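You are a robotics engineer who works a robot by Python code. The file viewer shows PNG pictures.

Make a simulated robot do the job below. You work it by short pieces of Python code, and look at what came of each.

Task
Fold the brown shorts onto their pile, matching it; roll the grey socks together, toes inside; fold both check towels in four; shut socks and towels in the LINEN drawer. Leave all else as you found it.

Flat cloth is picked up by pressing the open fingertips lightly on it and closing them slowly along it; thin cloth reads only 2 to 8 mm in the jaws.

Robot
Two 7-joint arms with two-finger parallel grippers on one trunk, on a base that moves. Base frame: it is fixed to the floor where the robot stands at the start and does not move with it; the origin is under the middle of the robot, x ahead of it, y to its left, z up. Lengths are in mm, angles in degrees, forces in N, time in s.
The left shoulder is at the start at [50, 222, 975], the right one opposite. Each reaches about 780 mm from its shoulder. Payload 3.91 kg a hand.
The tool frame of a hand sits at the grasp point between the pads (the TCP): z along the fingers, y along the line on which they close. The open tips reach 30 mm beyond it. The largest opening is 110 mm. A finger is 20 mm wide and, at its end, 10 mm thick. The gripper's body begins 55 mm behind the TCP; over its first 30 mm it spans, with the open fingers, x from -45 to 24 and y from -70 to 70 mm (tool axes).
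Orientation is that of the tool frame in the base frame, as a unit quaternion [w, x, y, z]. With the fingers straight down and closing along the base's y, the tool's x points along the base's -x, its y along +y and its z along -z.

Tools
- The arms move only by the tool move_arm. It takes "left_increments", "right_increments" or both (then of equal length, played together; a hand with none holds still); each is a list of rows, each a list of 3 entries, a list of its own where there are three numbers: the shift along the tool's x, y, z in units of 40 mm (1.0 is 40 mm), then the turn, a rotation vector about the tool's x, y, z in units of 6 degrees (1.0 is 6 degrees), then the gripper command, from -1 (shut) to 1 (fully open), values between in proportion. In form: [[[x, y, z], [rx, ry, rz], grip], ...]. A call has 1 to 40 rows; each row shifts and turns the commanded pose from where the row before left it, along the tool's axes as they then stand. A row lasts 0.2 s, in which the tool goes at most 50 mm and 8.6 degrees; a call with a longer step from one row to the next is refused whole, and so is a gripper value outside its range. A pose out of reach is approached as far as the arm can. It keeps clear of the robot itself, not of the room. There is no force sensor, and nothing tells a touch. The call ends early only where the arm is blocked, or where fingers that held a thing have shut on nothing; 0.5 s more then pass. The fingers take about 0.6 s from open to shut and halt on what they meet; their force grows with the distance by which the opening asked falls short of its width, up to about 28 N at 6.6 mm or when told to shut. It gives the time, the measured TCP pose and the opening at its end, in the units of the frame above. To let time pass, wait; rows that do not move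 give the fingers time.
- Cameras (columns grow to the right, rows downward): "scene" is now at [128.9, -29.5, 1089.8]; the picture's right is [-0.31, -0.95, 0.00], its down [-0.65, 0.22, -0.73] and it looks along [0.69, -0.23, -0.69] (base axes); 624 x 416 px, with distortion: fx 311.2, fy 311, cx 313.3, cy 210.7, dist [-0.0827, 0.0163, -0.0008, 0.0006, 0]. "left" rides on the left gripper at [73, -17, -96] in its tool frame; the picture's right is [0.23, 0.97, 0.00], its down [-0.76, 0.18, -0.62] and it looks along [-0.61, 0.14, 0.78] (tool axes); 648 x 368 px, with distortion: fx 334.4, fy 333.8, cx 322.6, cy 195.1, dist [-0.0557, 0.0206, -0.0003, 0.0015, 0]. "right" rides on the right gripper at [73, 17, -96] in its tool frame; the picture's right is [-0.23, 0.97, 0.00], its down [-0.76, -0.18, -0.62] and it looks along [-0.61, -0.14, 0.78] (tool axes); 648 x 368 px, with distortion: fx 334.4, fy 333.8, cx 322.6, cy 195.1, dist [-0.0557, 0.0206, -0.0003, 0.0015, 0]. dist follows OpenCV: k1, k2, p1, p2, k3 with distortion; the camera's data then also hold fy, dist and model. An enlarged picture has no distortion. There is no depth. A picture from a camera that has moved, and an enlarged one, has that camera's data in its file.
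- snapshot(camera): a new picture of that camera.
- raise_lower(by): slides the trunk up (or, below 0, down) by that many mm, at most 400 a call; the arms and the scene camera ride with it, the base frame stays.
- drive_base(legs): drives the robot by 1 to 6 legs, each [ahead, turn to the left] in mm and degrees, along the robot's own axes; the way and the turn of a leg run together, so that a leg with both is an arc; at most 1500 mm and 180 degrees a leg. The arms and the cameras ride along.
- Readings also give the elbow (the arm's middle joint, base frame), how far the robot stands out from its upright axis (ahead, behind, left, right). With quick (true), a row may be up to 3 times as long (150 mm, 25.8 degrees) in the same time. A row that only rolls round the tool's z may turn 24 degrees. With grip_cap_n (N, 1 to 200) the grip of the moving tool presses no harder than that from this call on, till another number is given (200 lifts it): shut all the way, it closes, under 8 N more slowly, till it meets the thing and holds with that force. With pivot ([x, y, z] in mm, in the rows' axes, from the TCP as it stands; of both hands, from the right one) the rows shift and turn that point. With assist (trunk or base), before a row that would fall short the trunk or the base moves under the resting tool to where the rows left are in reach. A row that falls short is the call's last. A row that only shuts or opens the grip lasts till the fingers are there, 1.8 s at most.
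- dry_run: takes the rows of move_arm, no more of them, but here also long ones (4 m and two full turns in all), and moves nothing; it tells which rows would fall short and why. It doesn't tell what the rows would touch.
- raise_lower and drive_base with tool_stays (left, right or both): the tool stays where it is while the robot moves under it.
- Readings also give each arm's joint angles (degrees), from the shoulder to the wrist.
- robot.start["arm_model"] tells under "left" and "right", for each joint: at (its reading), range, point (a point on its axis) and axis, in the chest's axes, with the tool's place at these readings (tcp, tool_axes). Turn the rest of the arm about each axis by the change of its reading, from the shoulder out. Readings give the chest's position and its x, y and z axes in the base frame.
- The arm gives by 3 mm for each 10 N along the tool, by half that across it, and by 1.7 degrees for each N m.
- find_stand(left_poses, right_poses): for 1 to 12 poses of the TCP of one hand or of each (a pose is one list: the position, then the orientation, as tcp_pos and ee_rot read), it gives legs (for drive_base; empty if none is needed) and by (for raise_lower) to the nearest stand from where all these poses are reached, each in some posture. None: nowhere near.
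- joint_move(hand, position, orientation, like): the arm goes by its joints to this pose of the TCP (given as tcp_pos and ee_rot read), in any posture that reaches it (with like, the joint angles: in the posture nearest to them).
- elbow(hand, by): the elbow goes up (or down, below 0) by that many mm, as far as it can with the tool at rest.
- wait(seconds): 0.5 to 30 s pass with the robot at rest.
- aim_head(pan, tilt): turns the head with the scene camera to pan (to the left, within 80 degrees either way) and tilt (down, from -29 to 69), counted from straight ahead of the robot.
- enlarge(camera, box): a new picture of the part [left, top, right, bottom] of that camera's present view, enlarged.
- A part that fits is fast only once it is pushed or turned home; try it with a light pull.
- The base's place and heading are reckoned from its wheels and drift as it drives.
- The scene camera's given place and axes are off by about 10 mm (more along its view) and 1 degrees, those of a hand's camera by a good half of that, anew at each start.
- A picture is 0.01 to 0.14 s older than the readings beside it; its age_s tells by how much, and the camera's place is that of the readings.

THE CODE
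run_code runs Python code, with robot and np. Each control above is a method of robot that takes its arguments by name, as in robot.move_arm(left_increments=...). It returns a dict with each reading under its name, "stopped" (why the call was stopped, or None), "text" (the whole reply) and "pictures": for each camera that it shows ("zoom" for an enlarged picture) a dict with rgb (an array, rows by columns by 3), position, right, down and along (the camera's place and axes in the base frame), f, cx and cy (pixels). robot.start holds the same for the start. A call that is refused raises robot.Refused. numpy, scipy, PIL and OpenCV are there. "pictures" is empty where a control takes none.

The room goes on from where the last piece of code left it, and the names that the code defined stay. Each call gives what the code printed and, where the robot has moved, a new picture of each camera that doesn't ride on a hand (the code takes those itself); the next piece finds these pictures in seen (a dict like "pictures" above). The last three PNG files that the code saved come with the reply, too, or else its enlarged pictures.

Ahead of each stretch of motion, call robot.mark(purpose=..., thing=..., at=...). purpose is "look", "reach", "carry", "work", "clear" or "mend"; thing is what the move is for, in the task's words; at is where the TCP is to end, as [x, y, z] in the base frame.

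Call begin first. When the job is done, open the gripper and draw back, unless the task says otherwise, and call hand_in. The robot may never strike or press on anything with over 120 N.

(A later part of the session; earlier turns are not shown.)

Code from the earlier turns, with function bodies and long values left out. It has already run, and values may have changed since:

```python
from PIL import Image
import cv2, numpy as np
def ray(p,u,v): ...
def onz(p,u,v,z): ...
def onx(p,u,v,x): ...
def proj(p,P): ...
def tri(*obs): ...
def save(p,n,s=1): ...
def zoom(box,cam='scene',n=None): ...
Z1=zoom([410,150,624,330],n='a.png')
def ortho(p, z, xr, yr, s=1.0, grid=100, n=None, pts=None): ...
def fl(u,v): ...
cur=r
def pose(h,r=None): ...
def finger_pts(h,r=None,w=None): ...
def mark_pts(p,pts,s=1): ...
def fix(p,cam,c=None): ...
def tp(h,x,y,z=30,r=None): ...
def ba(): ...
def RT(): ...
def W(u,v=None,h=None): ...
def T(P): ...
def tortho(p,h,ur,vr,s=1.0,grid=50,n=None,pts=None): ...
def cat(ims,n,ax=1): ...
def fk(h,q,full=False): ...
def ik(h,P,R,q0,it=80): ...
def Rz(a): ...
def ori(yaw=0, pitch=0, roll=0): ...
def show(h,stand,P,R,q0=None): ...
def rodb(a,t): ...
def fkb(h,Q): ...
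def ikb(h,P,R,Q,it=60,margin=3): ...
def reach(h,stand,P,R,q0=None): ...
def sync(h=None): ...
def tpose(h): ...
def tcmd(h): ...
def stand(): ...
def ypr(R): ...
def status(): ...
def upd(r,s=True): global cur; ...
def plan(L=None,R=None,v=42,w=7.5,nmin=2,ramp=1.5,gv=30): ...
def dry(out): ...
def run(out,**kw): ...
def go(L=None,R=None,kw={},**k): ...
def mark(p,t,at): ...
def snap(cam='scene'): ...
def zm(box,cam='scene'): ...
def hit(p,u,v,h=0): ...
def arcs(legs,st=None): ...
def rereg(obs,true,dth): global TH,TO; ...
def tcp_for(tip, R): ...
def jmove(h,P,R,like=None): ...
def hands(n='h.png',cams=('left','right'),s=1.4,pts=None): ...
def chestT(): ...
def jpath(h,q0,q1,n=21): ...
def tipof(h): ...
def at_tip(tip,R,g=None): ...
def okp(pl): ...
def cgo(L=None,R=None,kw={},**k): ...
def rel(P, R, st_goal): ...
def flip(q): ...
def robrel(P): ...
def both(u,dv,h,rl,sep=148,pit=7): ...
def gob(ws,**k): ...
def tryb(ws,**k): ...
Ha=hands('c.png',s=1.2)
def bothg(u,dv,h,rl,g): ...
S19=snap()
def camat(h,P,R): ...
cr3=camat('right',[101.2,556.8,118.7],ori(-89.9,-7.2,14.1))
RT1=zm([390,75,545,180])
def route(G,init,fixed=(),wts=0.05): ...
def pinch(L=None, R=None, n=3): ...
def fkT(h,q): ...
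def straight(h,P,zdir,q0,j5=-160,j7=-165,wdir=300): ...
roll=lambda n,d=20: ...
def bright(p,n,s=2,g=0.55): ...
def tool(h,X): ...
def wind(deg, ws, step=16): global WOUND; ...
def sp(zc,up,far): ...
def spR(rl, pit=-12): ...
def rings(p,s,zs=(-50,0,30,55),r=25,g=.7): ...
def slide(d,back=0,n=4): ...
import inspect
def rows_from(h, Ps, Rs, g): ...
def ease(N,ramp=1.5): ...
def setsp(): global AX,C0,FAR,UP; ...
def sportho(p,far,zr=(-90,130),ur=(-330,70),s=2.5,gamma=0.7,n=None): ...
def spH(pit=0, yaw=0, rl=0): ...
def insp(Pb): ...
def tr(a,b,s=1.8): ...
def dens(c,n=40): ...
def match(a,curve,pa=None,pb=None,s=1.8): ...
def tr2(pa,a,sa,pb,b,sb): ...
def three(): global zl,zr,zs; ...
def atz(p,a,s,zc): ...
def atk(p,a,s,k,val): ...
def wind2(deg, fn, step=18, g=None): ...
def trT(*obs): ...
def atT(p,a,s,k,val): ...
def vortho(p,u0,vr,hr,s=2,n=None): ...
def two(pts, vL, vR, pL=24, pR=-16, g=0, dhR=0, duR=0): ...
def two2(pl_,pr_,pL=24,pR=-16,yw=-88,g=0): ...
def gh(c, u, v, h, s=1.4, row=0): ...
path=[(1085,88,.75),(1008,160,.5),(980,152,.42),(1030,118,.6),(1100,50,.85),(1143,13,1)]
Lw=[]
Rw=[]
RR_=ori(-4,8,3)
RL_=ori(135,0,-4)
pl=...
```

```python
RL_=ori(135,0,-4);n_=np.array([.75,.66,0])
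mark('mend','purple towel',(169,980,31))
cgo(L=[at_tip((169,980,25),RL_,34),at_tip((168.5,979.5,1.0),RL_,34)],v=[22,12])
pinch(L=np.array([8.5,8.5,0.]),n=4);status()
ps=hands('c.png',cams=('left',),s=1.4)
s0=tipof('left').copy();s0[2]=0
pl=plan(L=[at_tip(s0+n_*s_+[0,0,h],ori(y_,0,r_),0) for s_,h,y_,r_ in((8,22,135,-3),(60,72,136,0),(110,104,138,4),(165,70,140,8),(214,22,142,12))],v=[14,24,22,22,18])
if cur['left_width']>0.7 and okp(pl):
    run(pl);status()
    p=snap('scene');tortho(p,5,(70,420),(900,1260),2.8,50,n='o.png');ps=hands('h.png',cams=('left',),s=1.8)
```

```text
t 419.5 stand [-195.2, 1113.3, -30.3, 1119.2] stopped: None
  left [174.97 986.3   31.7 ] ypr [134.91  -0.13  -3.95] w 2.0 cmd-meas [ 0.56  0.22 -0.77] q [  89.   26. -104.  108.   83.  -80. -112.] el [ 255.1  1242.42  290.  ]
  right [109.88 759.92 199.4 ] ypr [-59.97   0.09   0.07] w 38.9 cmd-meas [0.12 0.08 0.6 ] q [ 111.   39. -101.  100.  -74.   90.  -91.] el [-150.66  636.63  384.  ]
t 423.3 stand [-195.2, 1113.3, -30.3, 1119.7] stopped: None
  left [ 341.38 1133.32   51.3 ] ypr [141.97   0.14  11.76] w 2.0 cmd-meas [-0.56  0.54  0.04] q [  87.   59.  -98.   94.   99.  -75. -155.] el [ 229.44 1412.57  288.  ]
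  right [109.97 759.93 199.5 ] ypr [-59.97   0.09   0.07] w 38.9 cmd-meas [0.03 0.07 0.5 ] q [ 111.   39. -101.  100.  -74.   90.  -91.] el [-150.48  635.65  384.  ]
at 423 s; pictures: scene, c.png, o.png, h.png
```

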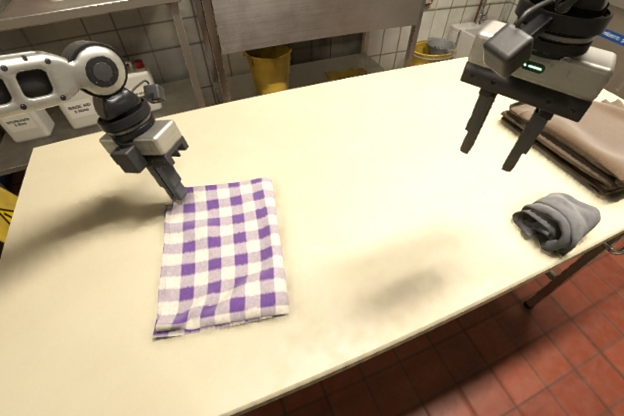

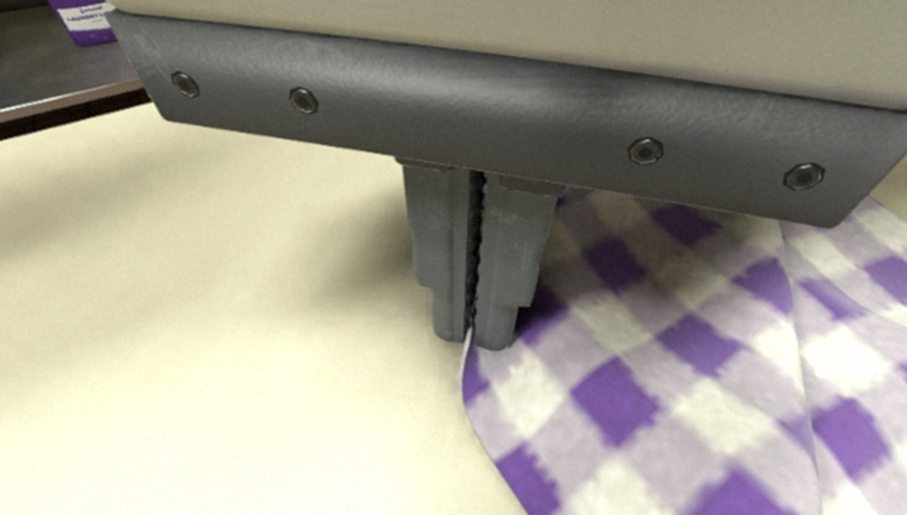

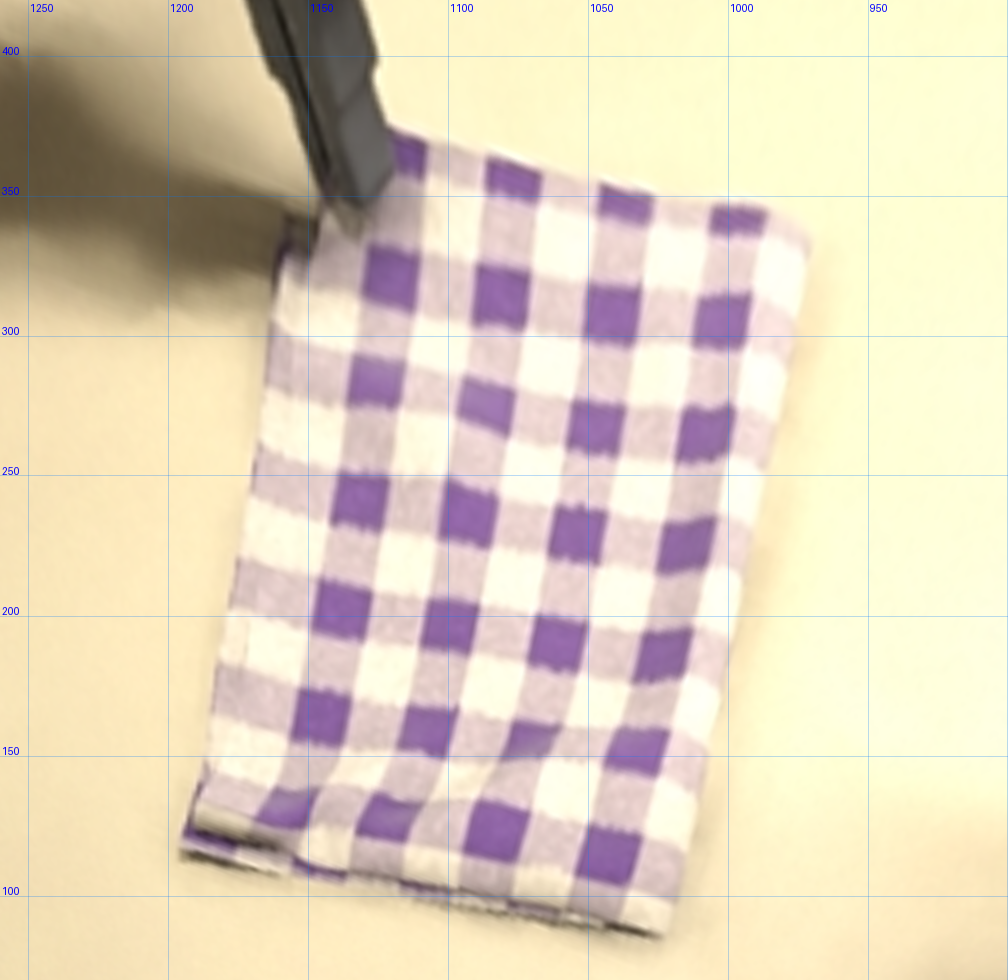

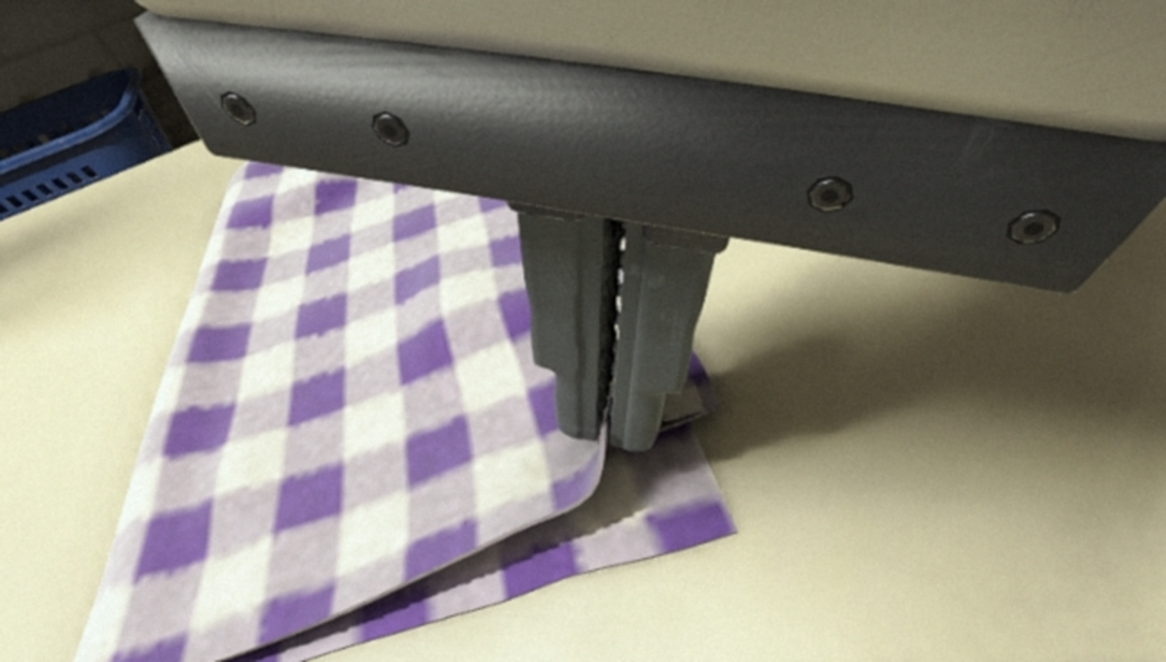

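```python
t0=tipof('left').copy();t0[2]=0;RL_=ori(142,0,8)
mark('clear','purple towel',(300,1150,200))
cgo(L=[at_tip(t0+n_*4+[0,0,15],RL_,0),at_tip(t0+n_*15+[0,0,14],RL_,22),at_tip(t0+n_*40+[0,0,14],RL_,24),at_tip(t0+n_*45+[0,0,70],RL_,32),at_tip((260,1270,190),ori(180,0,0),40)],v=[10,10,13,24,36],gv=14);status()
PUR=zm([130,160,330,355]);tortho(PUR,5,(60,420),(930,1250),2.8,50,n='o.png');save(PUR,'z.png',2)
```

```text
t 426.6 stand [-195.1, 1113.3, -30.3, 1118.8] stopped: None
  left [ 260.42 1269.81  220.2 ] ypr [179.91  -0.22  -0.13] w 39.3 cmd-meas [-0.42  0.19 -0.2 ] q [ 112.   85.  -89.  122.  104. -108. -111.] el [ 145.49 1517.31  316.  ]
  right [110.09 759.85 199.4 ] ypr [-59.97   0.09   0.07] w 38.9 cmd-meas [-0.09  0.15  0.6 ] q [ 111.   39. -101.  100.  -74.   90.  -91.] el [-150.66  636.63  384.  ]
at 427 s; pictures: scene, o.png, z.png
```

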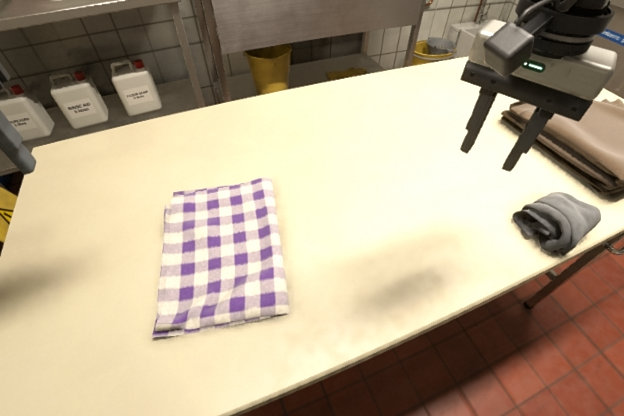

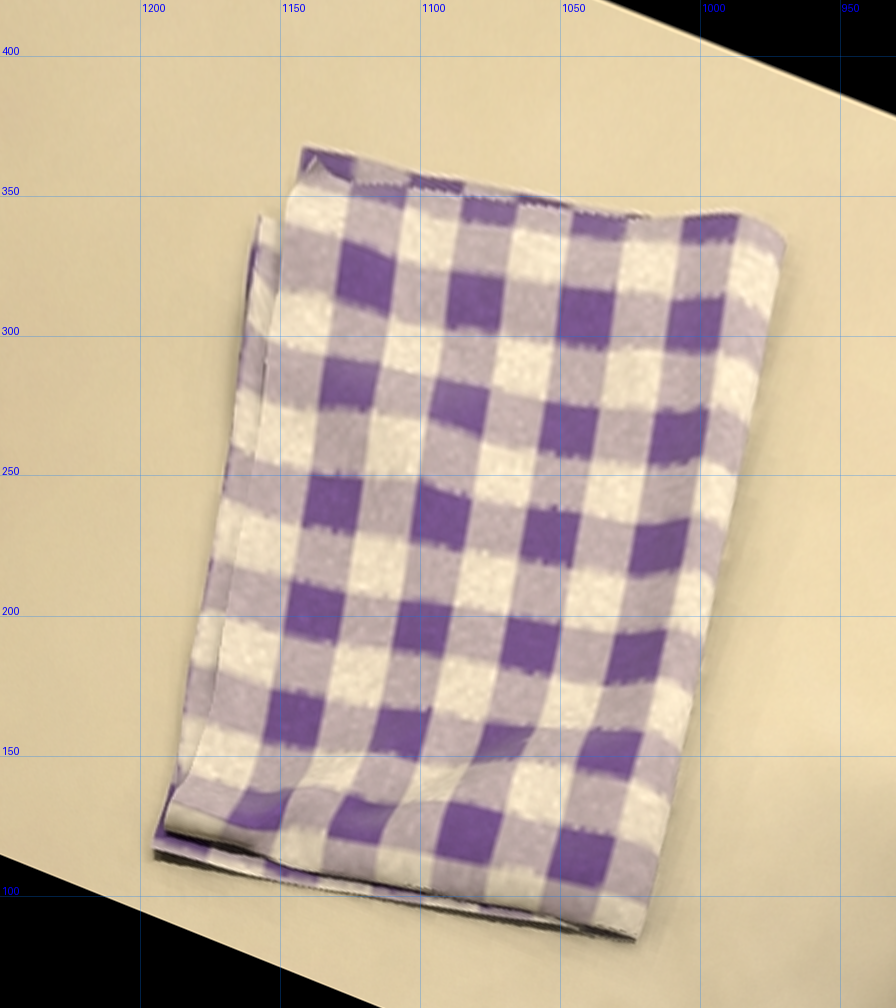

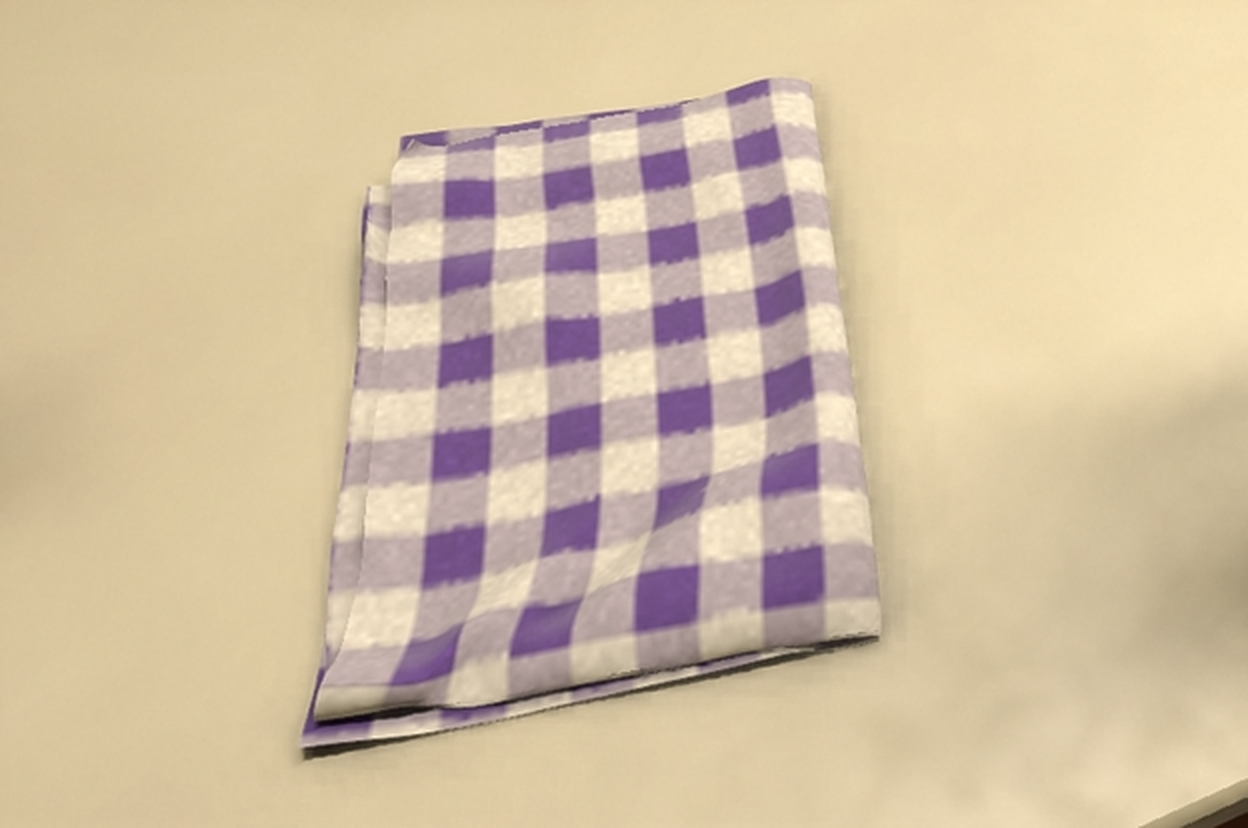

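```python
z=zm([475,38,605,110]);save(z,'z.png',2)
save(RT1,'a.png',2)
a=tortho(cr3,10,(300,640),(0,330),2.2,50);b=tortho(S19,10,(300,640),(0,330),2.2,50);cat([np.array(a),np.array(b)],'o.png',1)
```

```text
at 427 s; pictures: z.png, a.png, o.png
```

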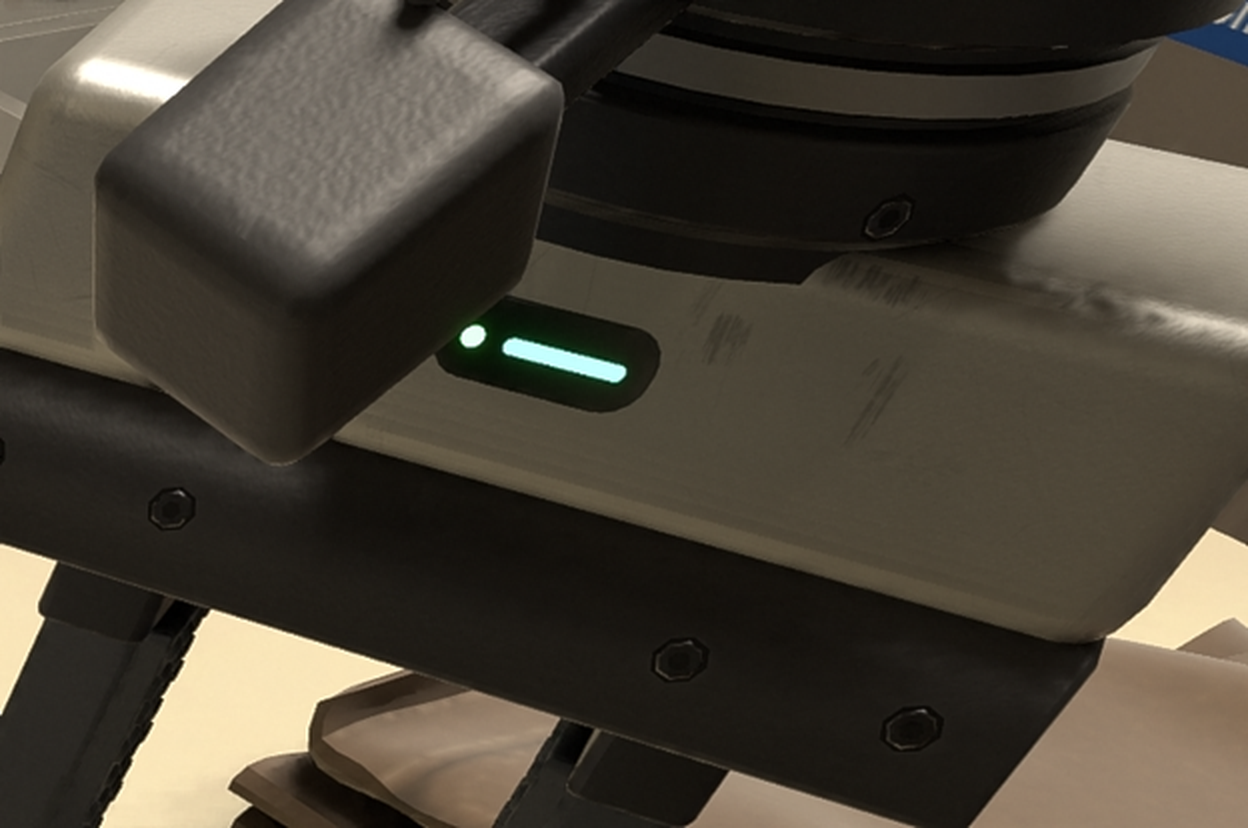

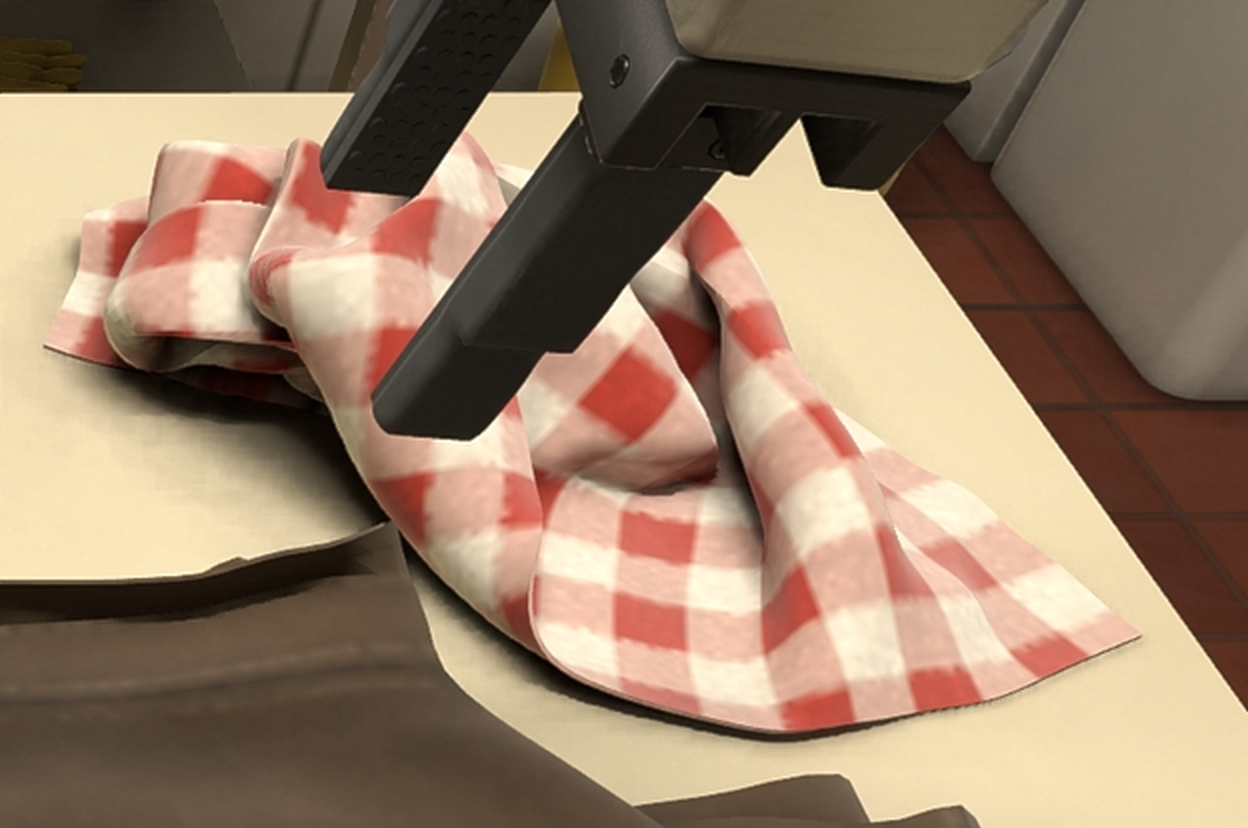

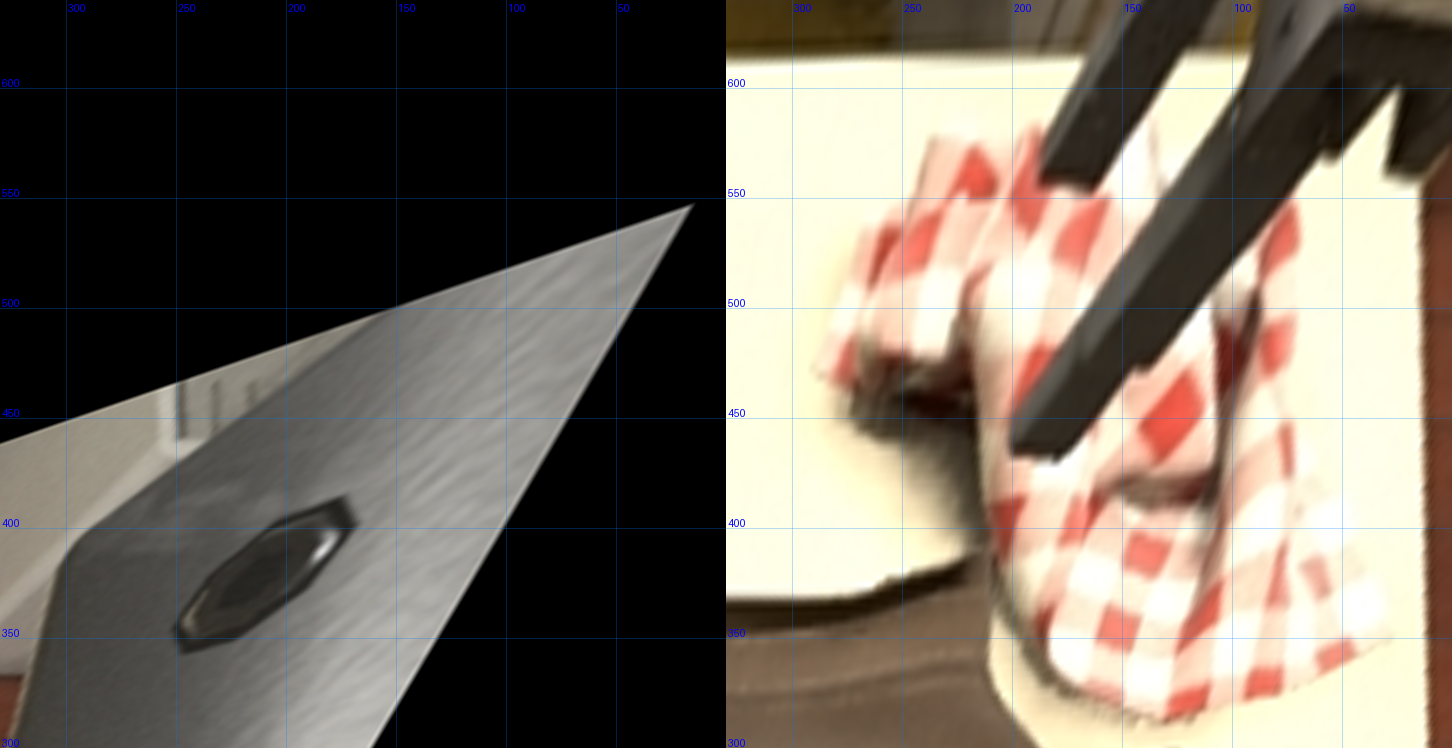

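```python
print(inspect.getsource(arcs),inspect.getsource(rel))
G=rel((-252,345,-88)) if len(inspect.signature(rel).parameters)==1 else None
print(G)
```

```text
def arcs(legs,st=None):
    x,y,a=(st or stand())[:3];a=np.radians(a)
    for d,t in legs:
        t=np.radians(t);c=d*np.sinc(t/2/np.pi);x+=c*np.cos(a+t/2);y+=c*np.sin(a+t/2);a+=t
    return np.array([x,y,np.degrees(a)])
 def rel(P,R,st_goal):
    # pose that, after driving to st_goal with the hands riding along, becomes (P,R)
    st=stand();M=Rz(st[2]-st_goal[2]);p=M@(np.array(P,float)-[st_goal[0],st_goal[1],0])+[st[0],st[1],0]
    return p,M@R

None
at 427 s; pictures: none, as the robot has not moved
```

```python
status()
p=snap('scene'); save(p,'a.png',2)
```

```text
t 426.6 stand [-195.1, 1113.3, -30.3, 1118.8] stopped: None
  left [ 260.42 1269.81  220.2 ] ypr [179.91  -0.22  -0.13] w 39.3 cmd-meas [-0.42  0.19 -0.2 ] q [ 112.   85.  -89.  122.  104. -108. -111.] el [ 145.49 1517.31  316.  ]
  right [110.09 759.85 199.4 ] ypr [-59.97   0.09   0.07] w 38.9 cmd-meas [-0.09  0.15  0.6 ] q [ 111.   39. -101.  100.  -74.   90.  -91.] el [-150.66  636.63  384.  ]
at 427 s; pictures: a.png
```

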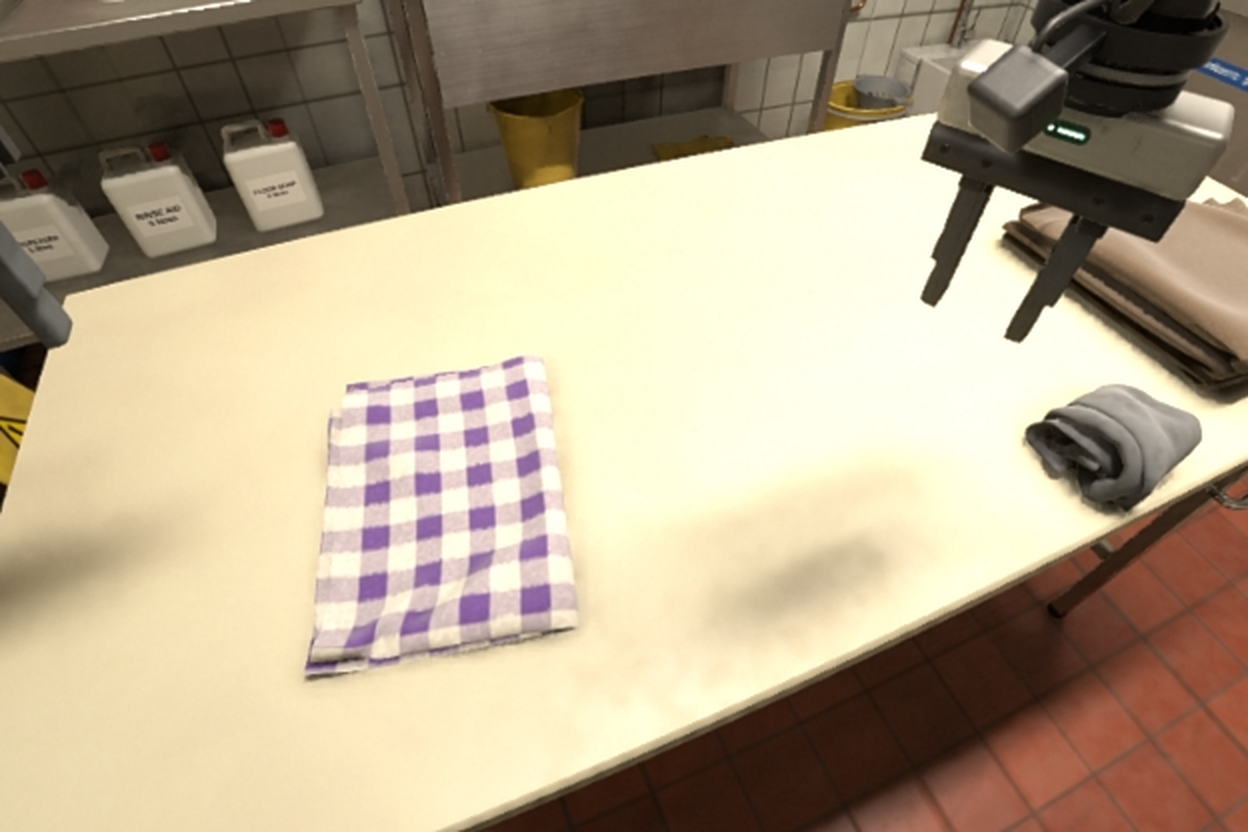

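```python
legs=route(np.array([-250,330,-90]),[[-105,-58],[860,0]])
mark('reach','red check towel',(350,30,30))
r=robot.raise_lower(by=110);upd(r,True);status()
r=robot.drive_base(legs=legs[:1]);upd(r,True);status()
r=robot.aim_head(pan=35,tilt=40);upd(r,False)
p=snap('scene'); save(p,'a.png',2)
```

```text
[[-102.3, -60.6], [868.3, 0.9]] [array([-243., 1198.,  -91.]), array([-250.,  330.,  -90.])]
t 428.4 stand [-195.1, 1113.3, -30.3, 1229.3] stopped: None
  left [ 260.34 1269.69  328.1 ] ypr [179.69   0.14  -0.22] w 39.3 cmd-meas [0. 0. 0.] q [ 117.   85.  -95.  122.  104. -107. -111.] el [ 144.32 1518.12  429.  ]
  right [110.05 759.54 308.8 ] ypr [-59.81   0.16  -0.03] w 38.9 cmd-meas [0. 0. 0.] q [ 112.   39. -102.  100.  -73.   89.  -91.] el [-151.64  636.46  497.  ]
t 431.6 stand [-244.4, 1201.8, -90.3, 1229.3] stopped: None
  left [116.82 885.15 329.3 ] ypr [119.62  -0.03  -0.16] w 39.3 cmd-meas [0. 0. 0.] q [ 117.   85.  -95.  122.  104. -108. -111.] el [ 274.19 1108.69  429.  ]
  right [-400.02  760.88  309.5 ] ypr [-120.06    0.1     0.21] w 38.9 cmd-meas [0. 0. 0.] q [ 112.   39. -102.  100.  -73.   89.  -91.] el [-637.98  926.61  497.  ]
at 433 s; pictures: scene, a.png
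```

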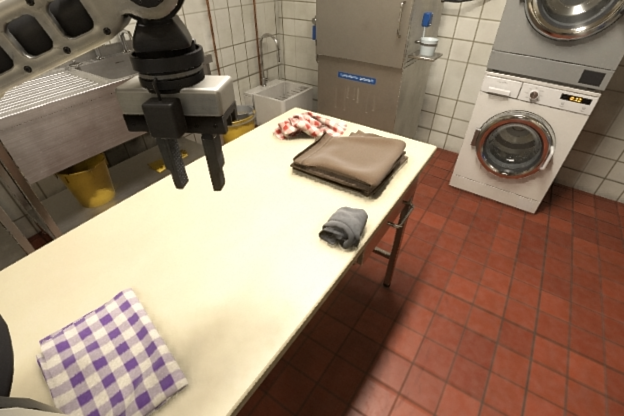

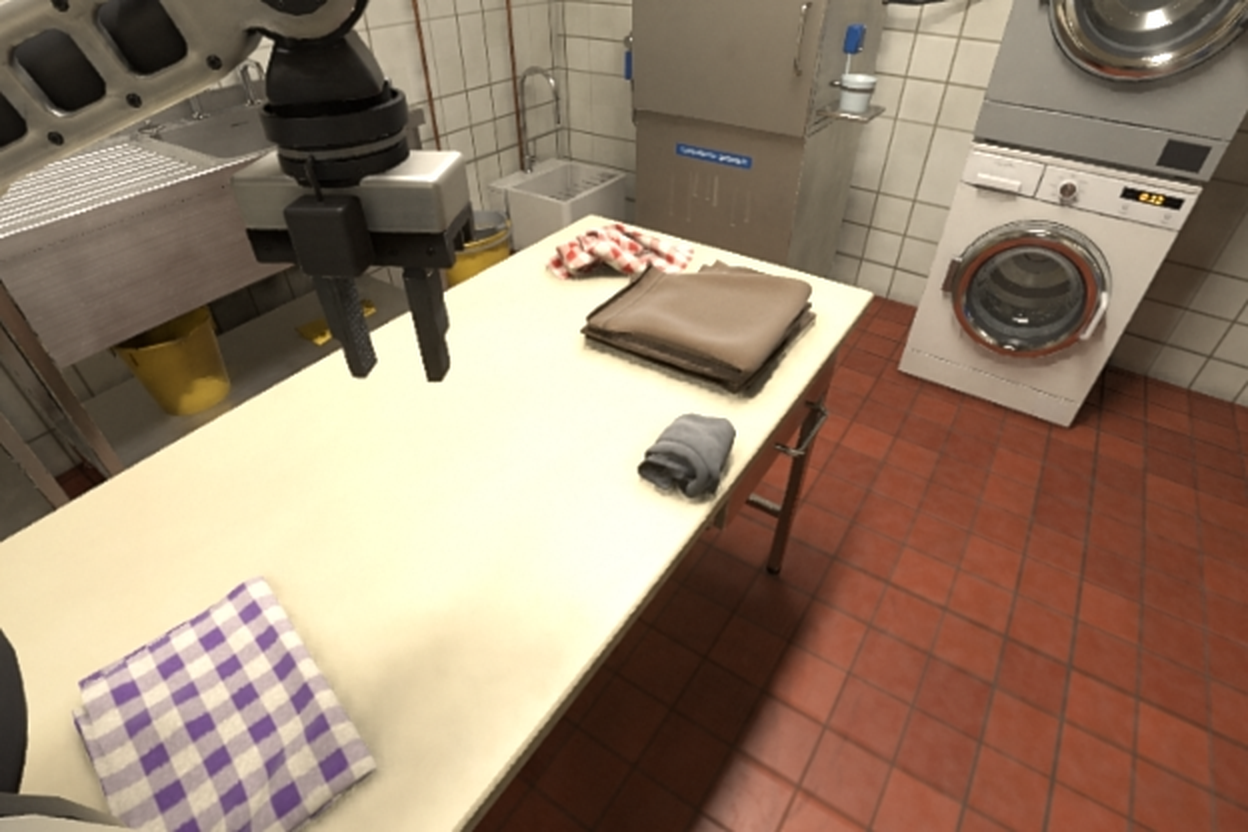

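```python
print(atT(p,(900,370),2,2,-820), atT(p,(1068,427),2,2,-820))
print(atT(p,(872,292),2,2,0),atT(p,(592,216),2,2,0),atT(p,(458,830),2,2,0))
z=zm([265,100,365,150],'scene');save(z,'b.png',2)
tortho(p,0,(-100,700),(-100,1300),0.8,100,n='a.png')
```

```text
[   45. -1098.  -820.] [ -551. -1106.  -820.]
[16. -1.  0.] [636.  15.   0.] [   1. 1020.    0.]
at 433 s; pictures: b.png, a.png
```

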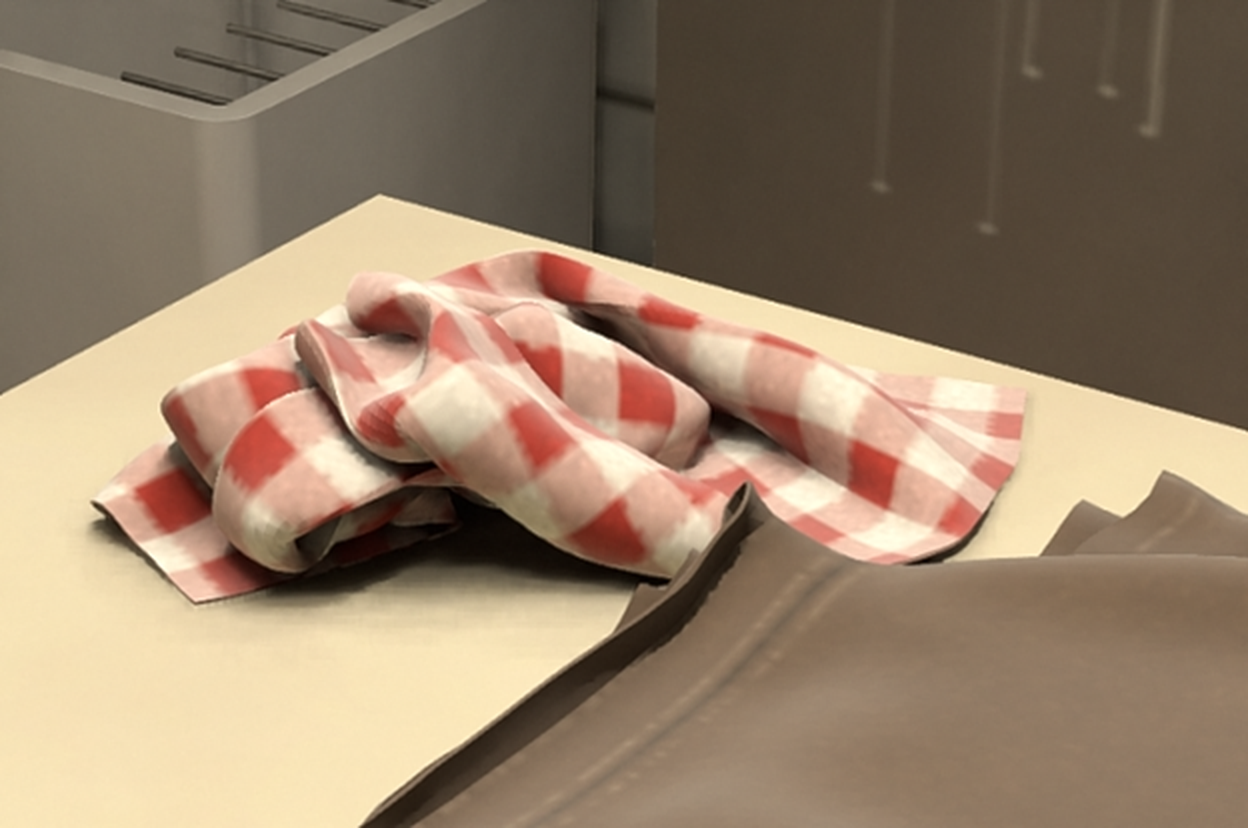

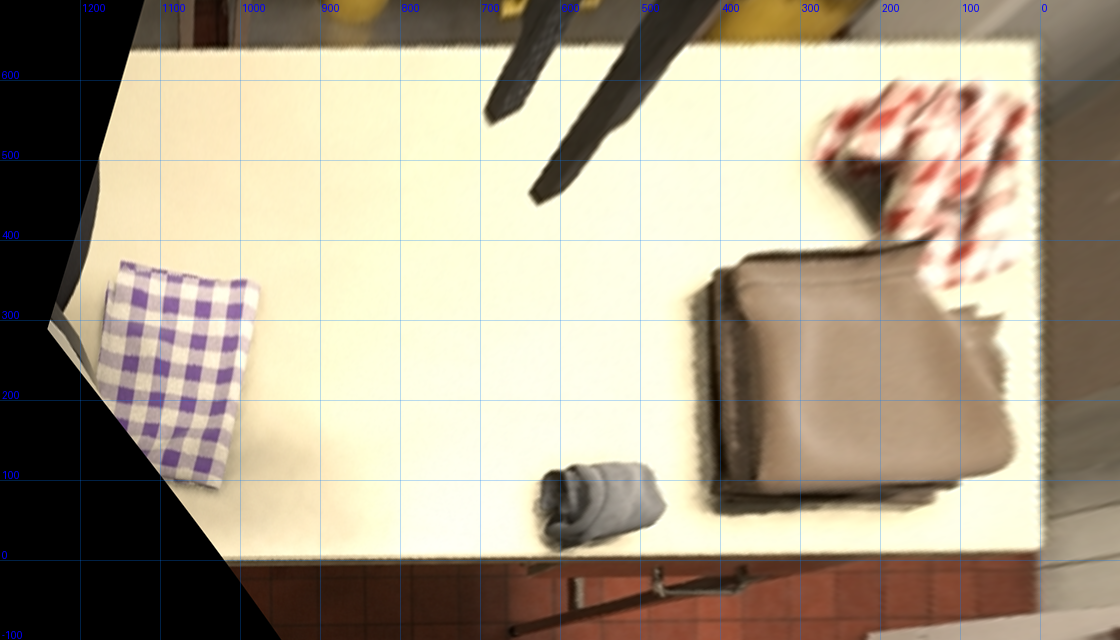

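```python
zr0=z
cands=[]
def scan(name,o,depth=0):
    if isinstance(o,dict):
        if 'rgb' in o and 'position' in o:
            try:
                P=W(np.array([[450,160,20],[450,260,20]]));D=P-o['position']
                if (D@o['along']).min()>0:
                    uv=proj(o,P);H,Wd=o['rgb'].shape[:2]
                    if 0<uv[0,0]<Wd and 0<uv[0,1]<H: cands.append((float(o['f']/np.linalg.norm(D[0])),name,T(o['position']).round(),o))
            except Exception as e: pass
        elif depth<3:
            for k,v in o.items(): scan(f'{name}[{k!r}]',v,depth+1)
    elif isinstance(o,(list,tuple)) and depth<3 and len(o)<50:
        for i,v in enumerate(o): scan(f'{name}[{i}]',v,depth+1)
for k,v in list(globals().items()):
    if k not in('cands','__builtins__'): scan(k,v)
cands.sort(key=lambda c:-c[0])
for c in cands[:20]: print(round(c[0],2),c[1],c[2])
import os;print(sorted(os.listdir('.'))[:100])
```

```text
1.57 z [-187. 1068.  531.]
1.57 zr0 [-187. 1068.  531.]
1.54 RT1 [-102.  465.  409.]
0.62 Z1 [-461.  380.  522.]
0.62 KN[14][1] [-461.  380.  522.]
0.62 FE['B'][2][1] [-461.  380.  522.]
0.62 FE['C'][2][1] [-461.  380.  522.]
0.62 FE['H'][3][1] [-461.  380.  522.]
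0.62 FE['I'][1][1] [-461.  380.  522.]
0.62 FE['J'][2][1] [-461.  380.  522.]
0.56 Z0 [-446.  312.  270.]
0.56 FE['B'][0][1] [-446.  312.  270.]
0.56 FE['C'][0][1] [-446.  312.  270.]
0.56 FE['G'][0][1] [-446.  312.  270.]
0.56 FE['H'][0][1] [-446.  312.  270.]
0.56 FE['J'][0][1] [-446.  312.  270.]
0.54 cr3 [ 83. 617. 218.]
0.47 Ha['left'] [ 52. 500. 494.]
0.45 HB['left'] [228. 834. 240.]
0.44 S12 [-102.  464.  344.]
['.link', '.mark', '.new', '.shown', 'a.png', 'all.png', 'b.png', 'c.png', 'h.png', 'left0.png', 'now.json', 'o.png', 'pics', 'printed.txt', 'right0.png', 's.png', 's1.png', 's2.png', 'z.png', 'z2.png']
at 433 s; pictures: none, as the robot has not moved
```

```python
save(RT1,'a.png',2)
def crop(p,P,rad,s):
    c=proj(p,W(np.array([P],float)))[0];im=Image.fromarray(p['rgb']).crop((int(c[0]-rad),int(c[1]-rad*.7),int(c[0]+rad),int(c[1]+rad*.7)));return im.resize((im.width*s,im.height*s),Image.LANCZOS)
crop(Z1,(450,160,20),120,5).save('b.png')
crop(Ha['left'],(450,160,20),100,6).save('c.png')
```

```text
at 433 s; pictures: a.png, b.png, c.png
```

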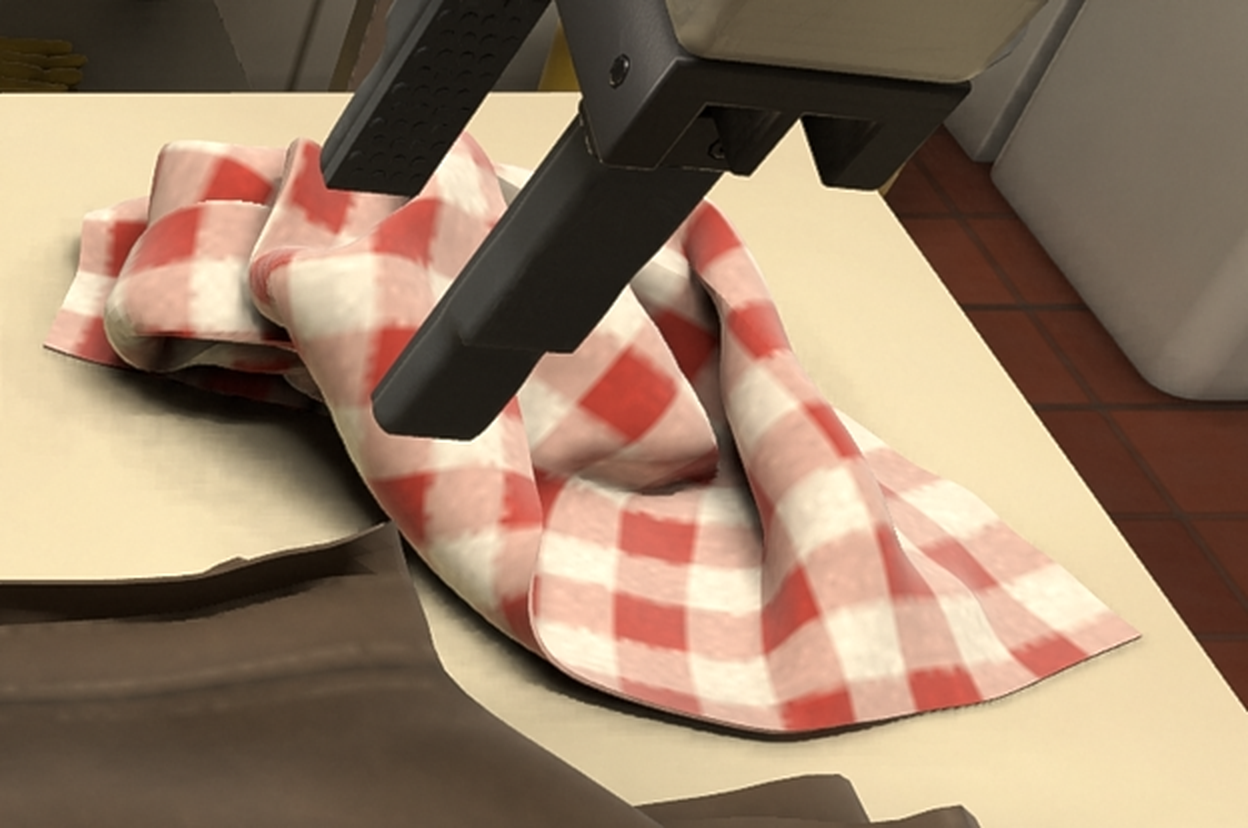

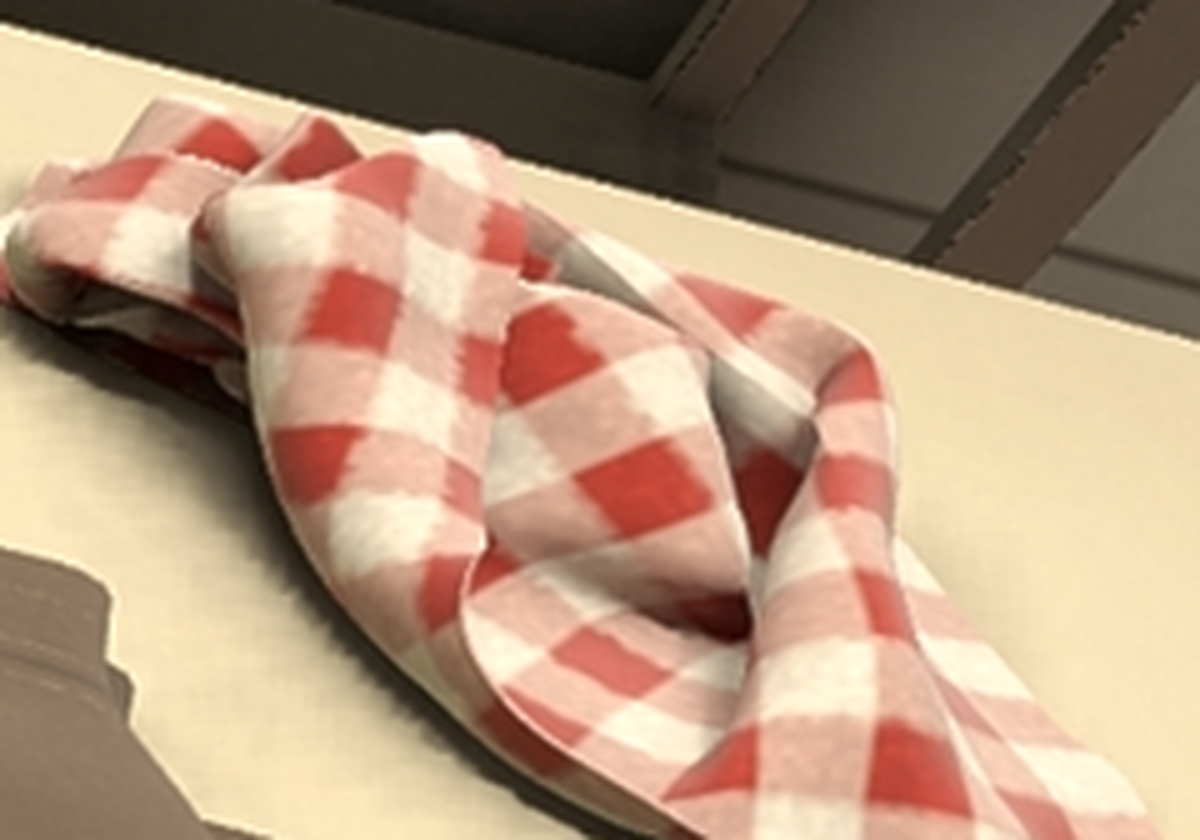

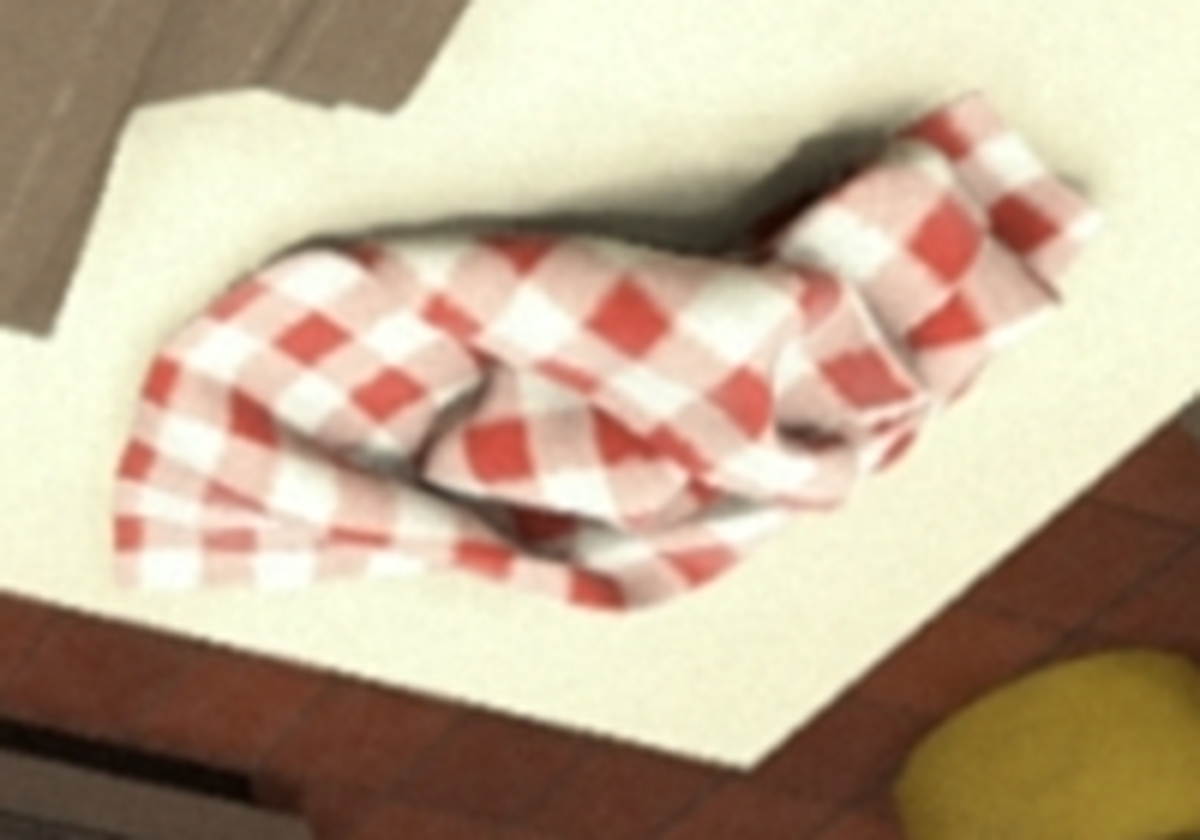

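```python
a=tortho(RT1,2,(290,450),(0,180),4,20);b=tortho(RT1,4,(440,600),(170,330),4,20)
im=Image.new('RGB',(a.width+b.width,a.height));im.paste(b,(0,0));im.paste(a,(b.width,0));im.save('a.png')
a=tortho(zr0,2,(320,480),(0,180),4,20);b=tortho(zr0,4,(440,600),(170,330),4,20)
im=Image.new('RGB',(a.width+b.width,a.height));im.paste(b,(0,0));im.paste(a,(b.width,0));im.save('b.png')
tortho(Ha['left'],3,(290,640),(-10,340),3,50,n='c.png')
```

```text
at 433 s; pictures: a.png, b.png, c.png
```

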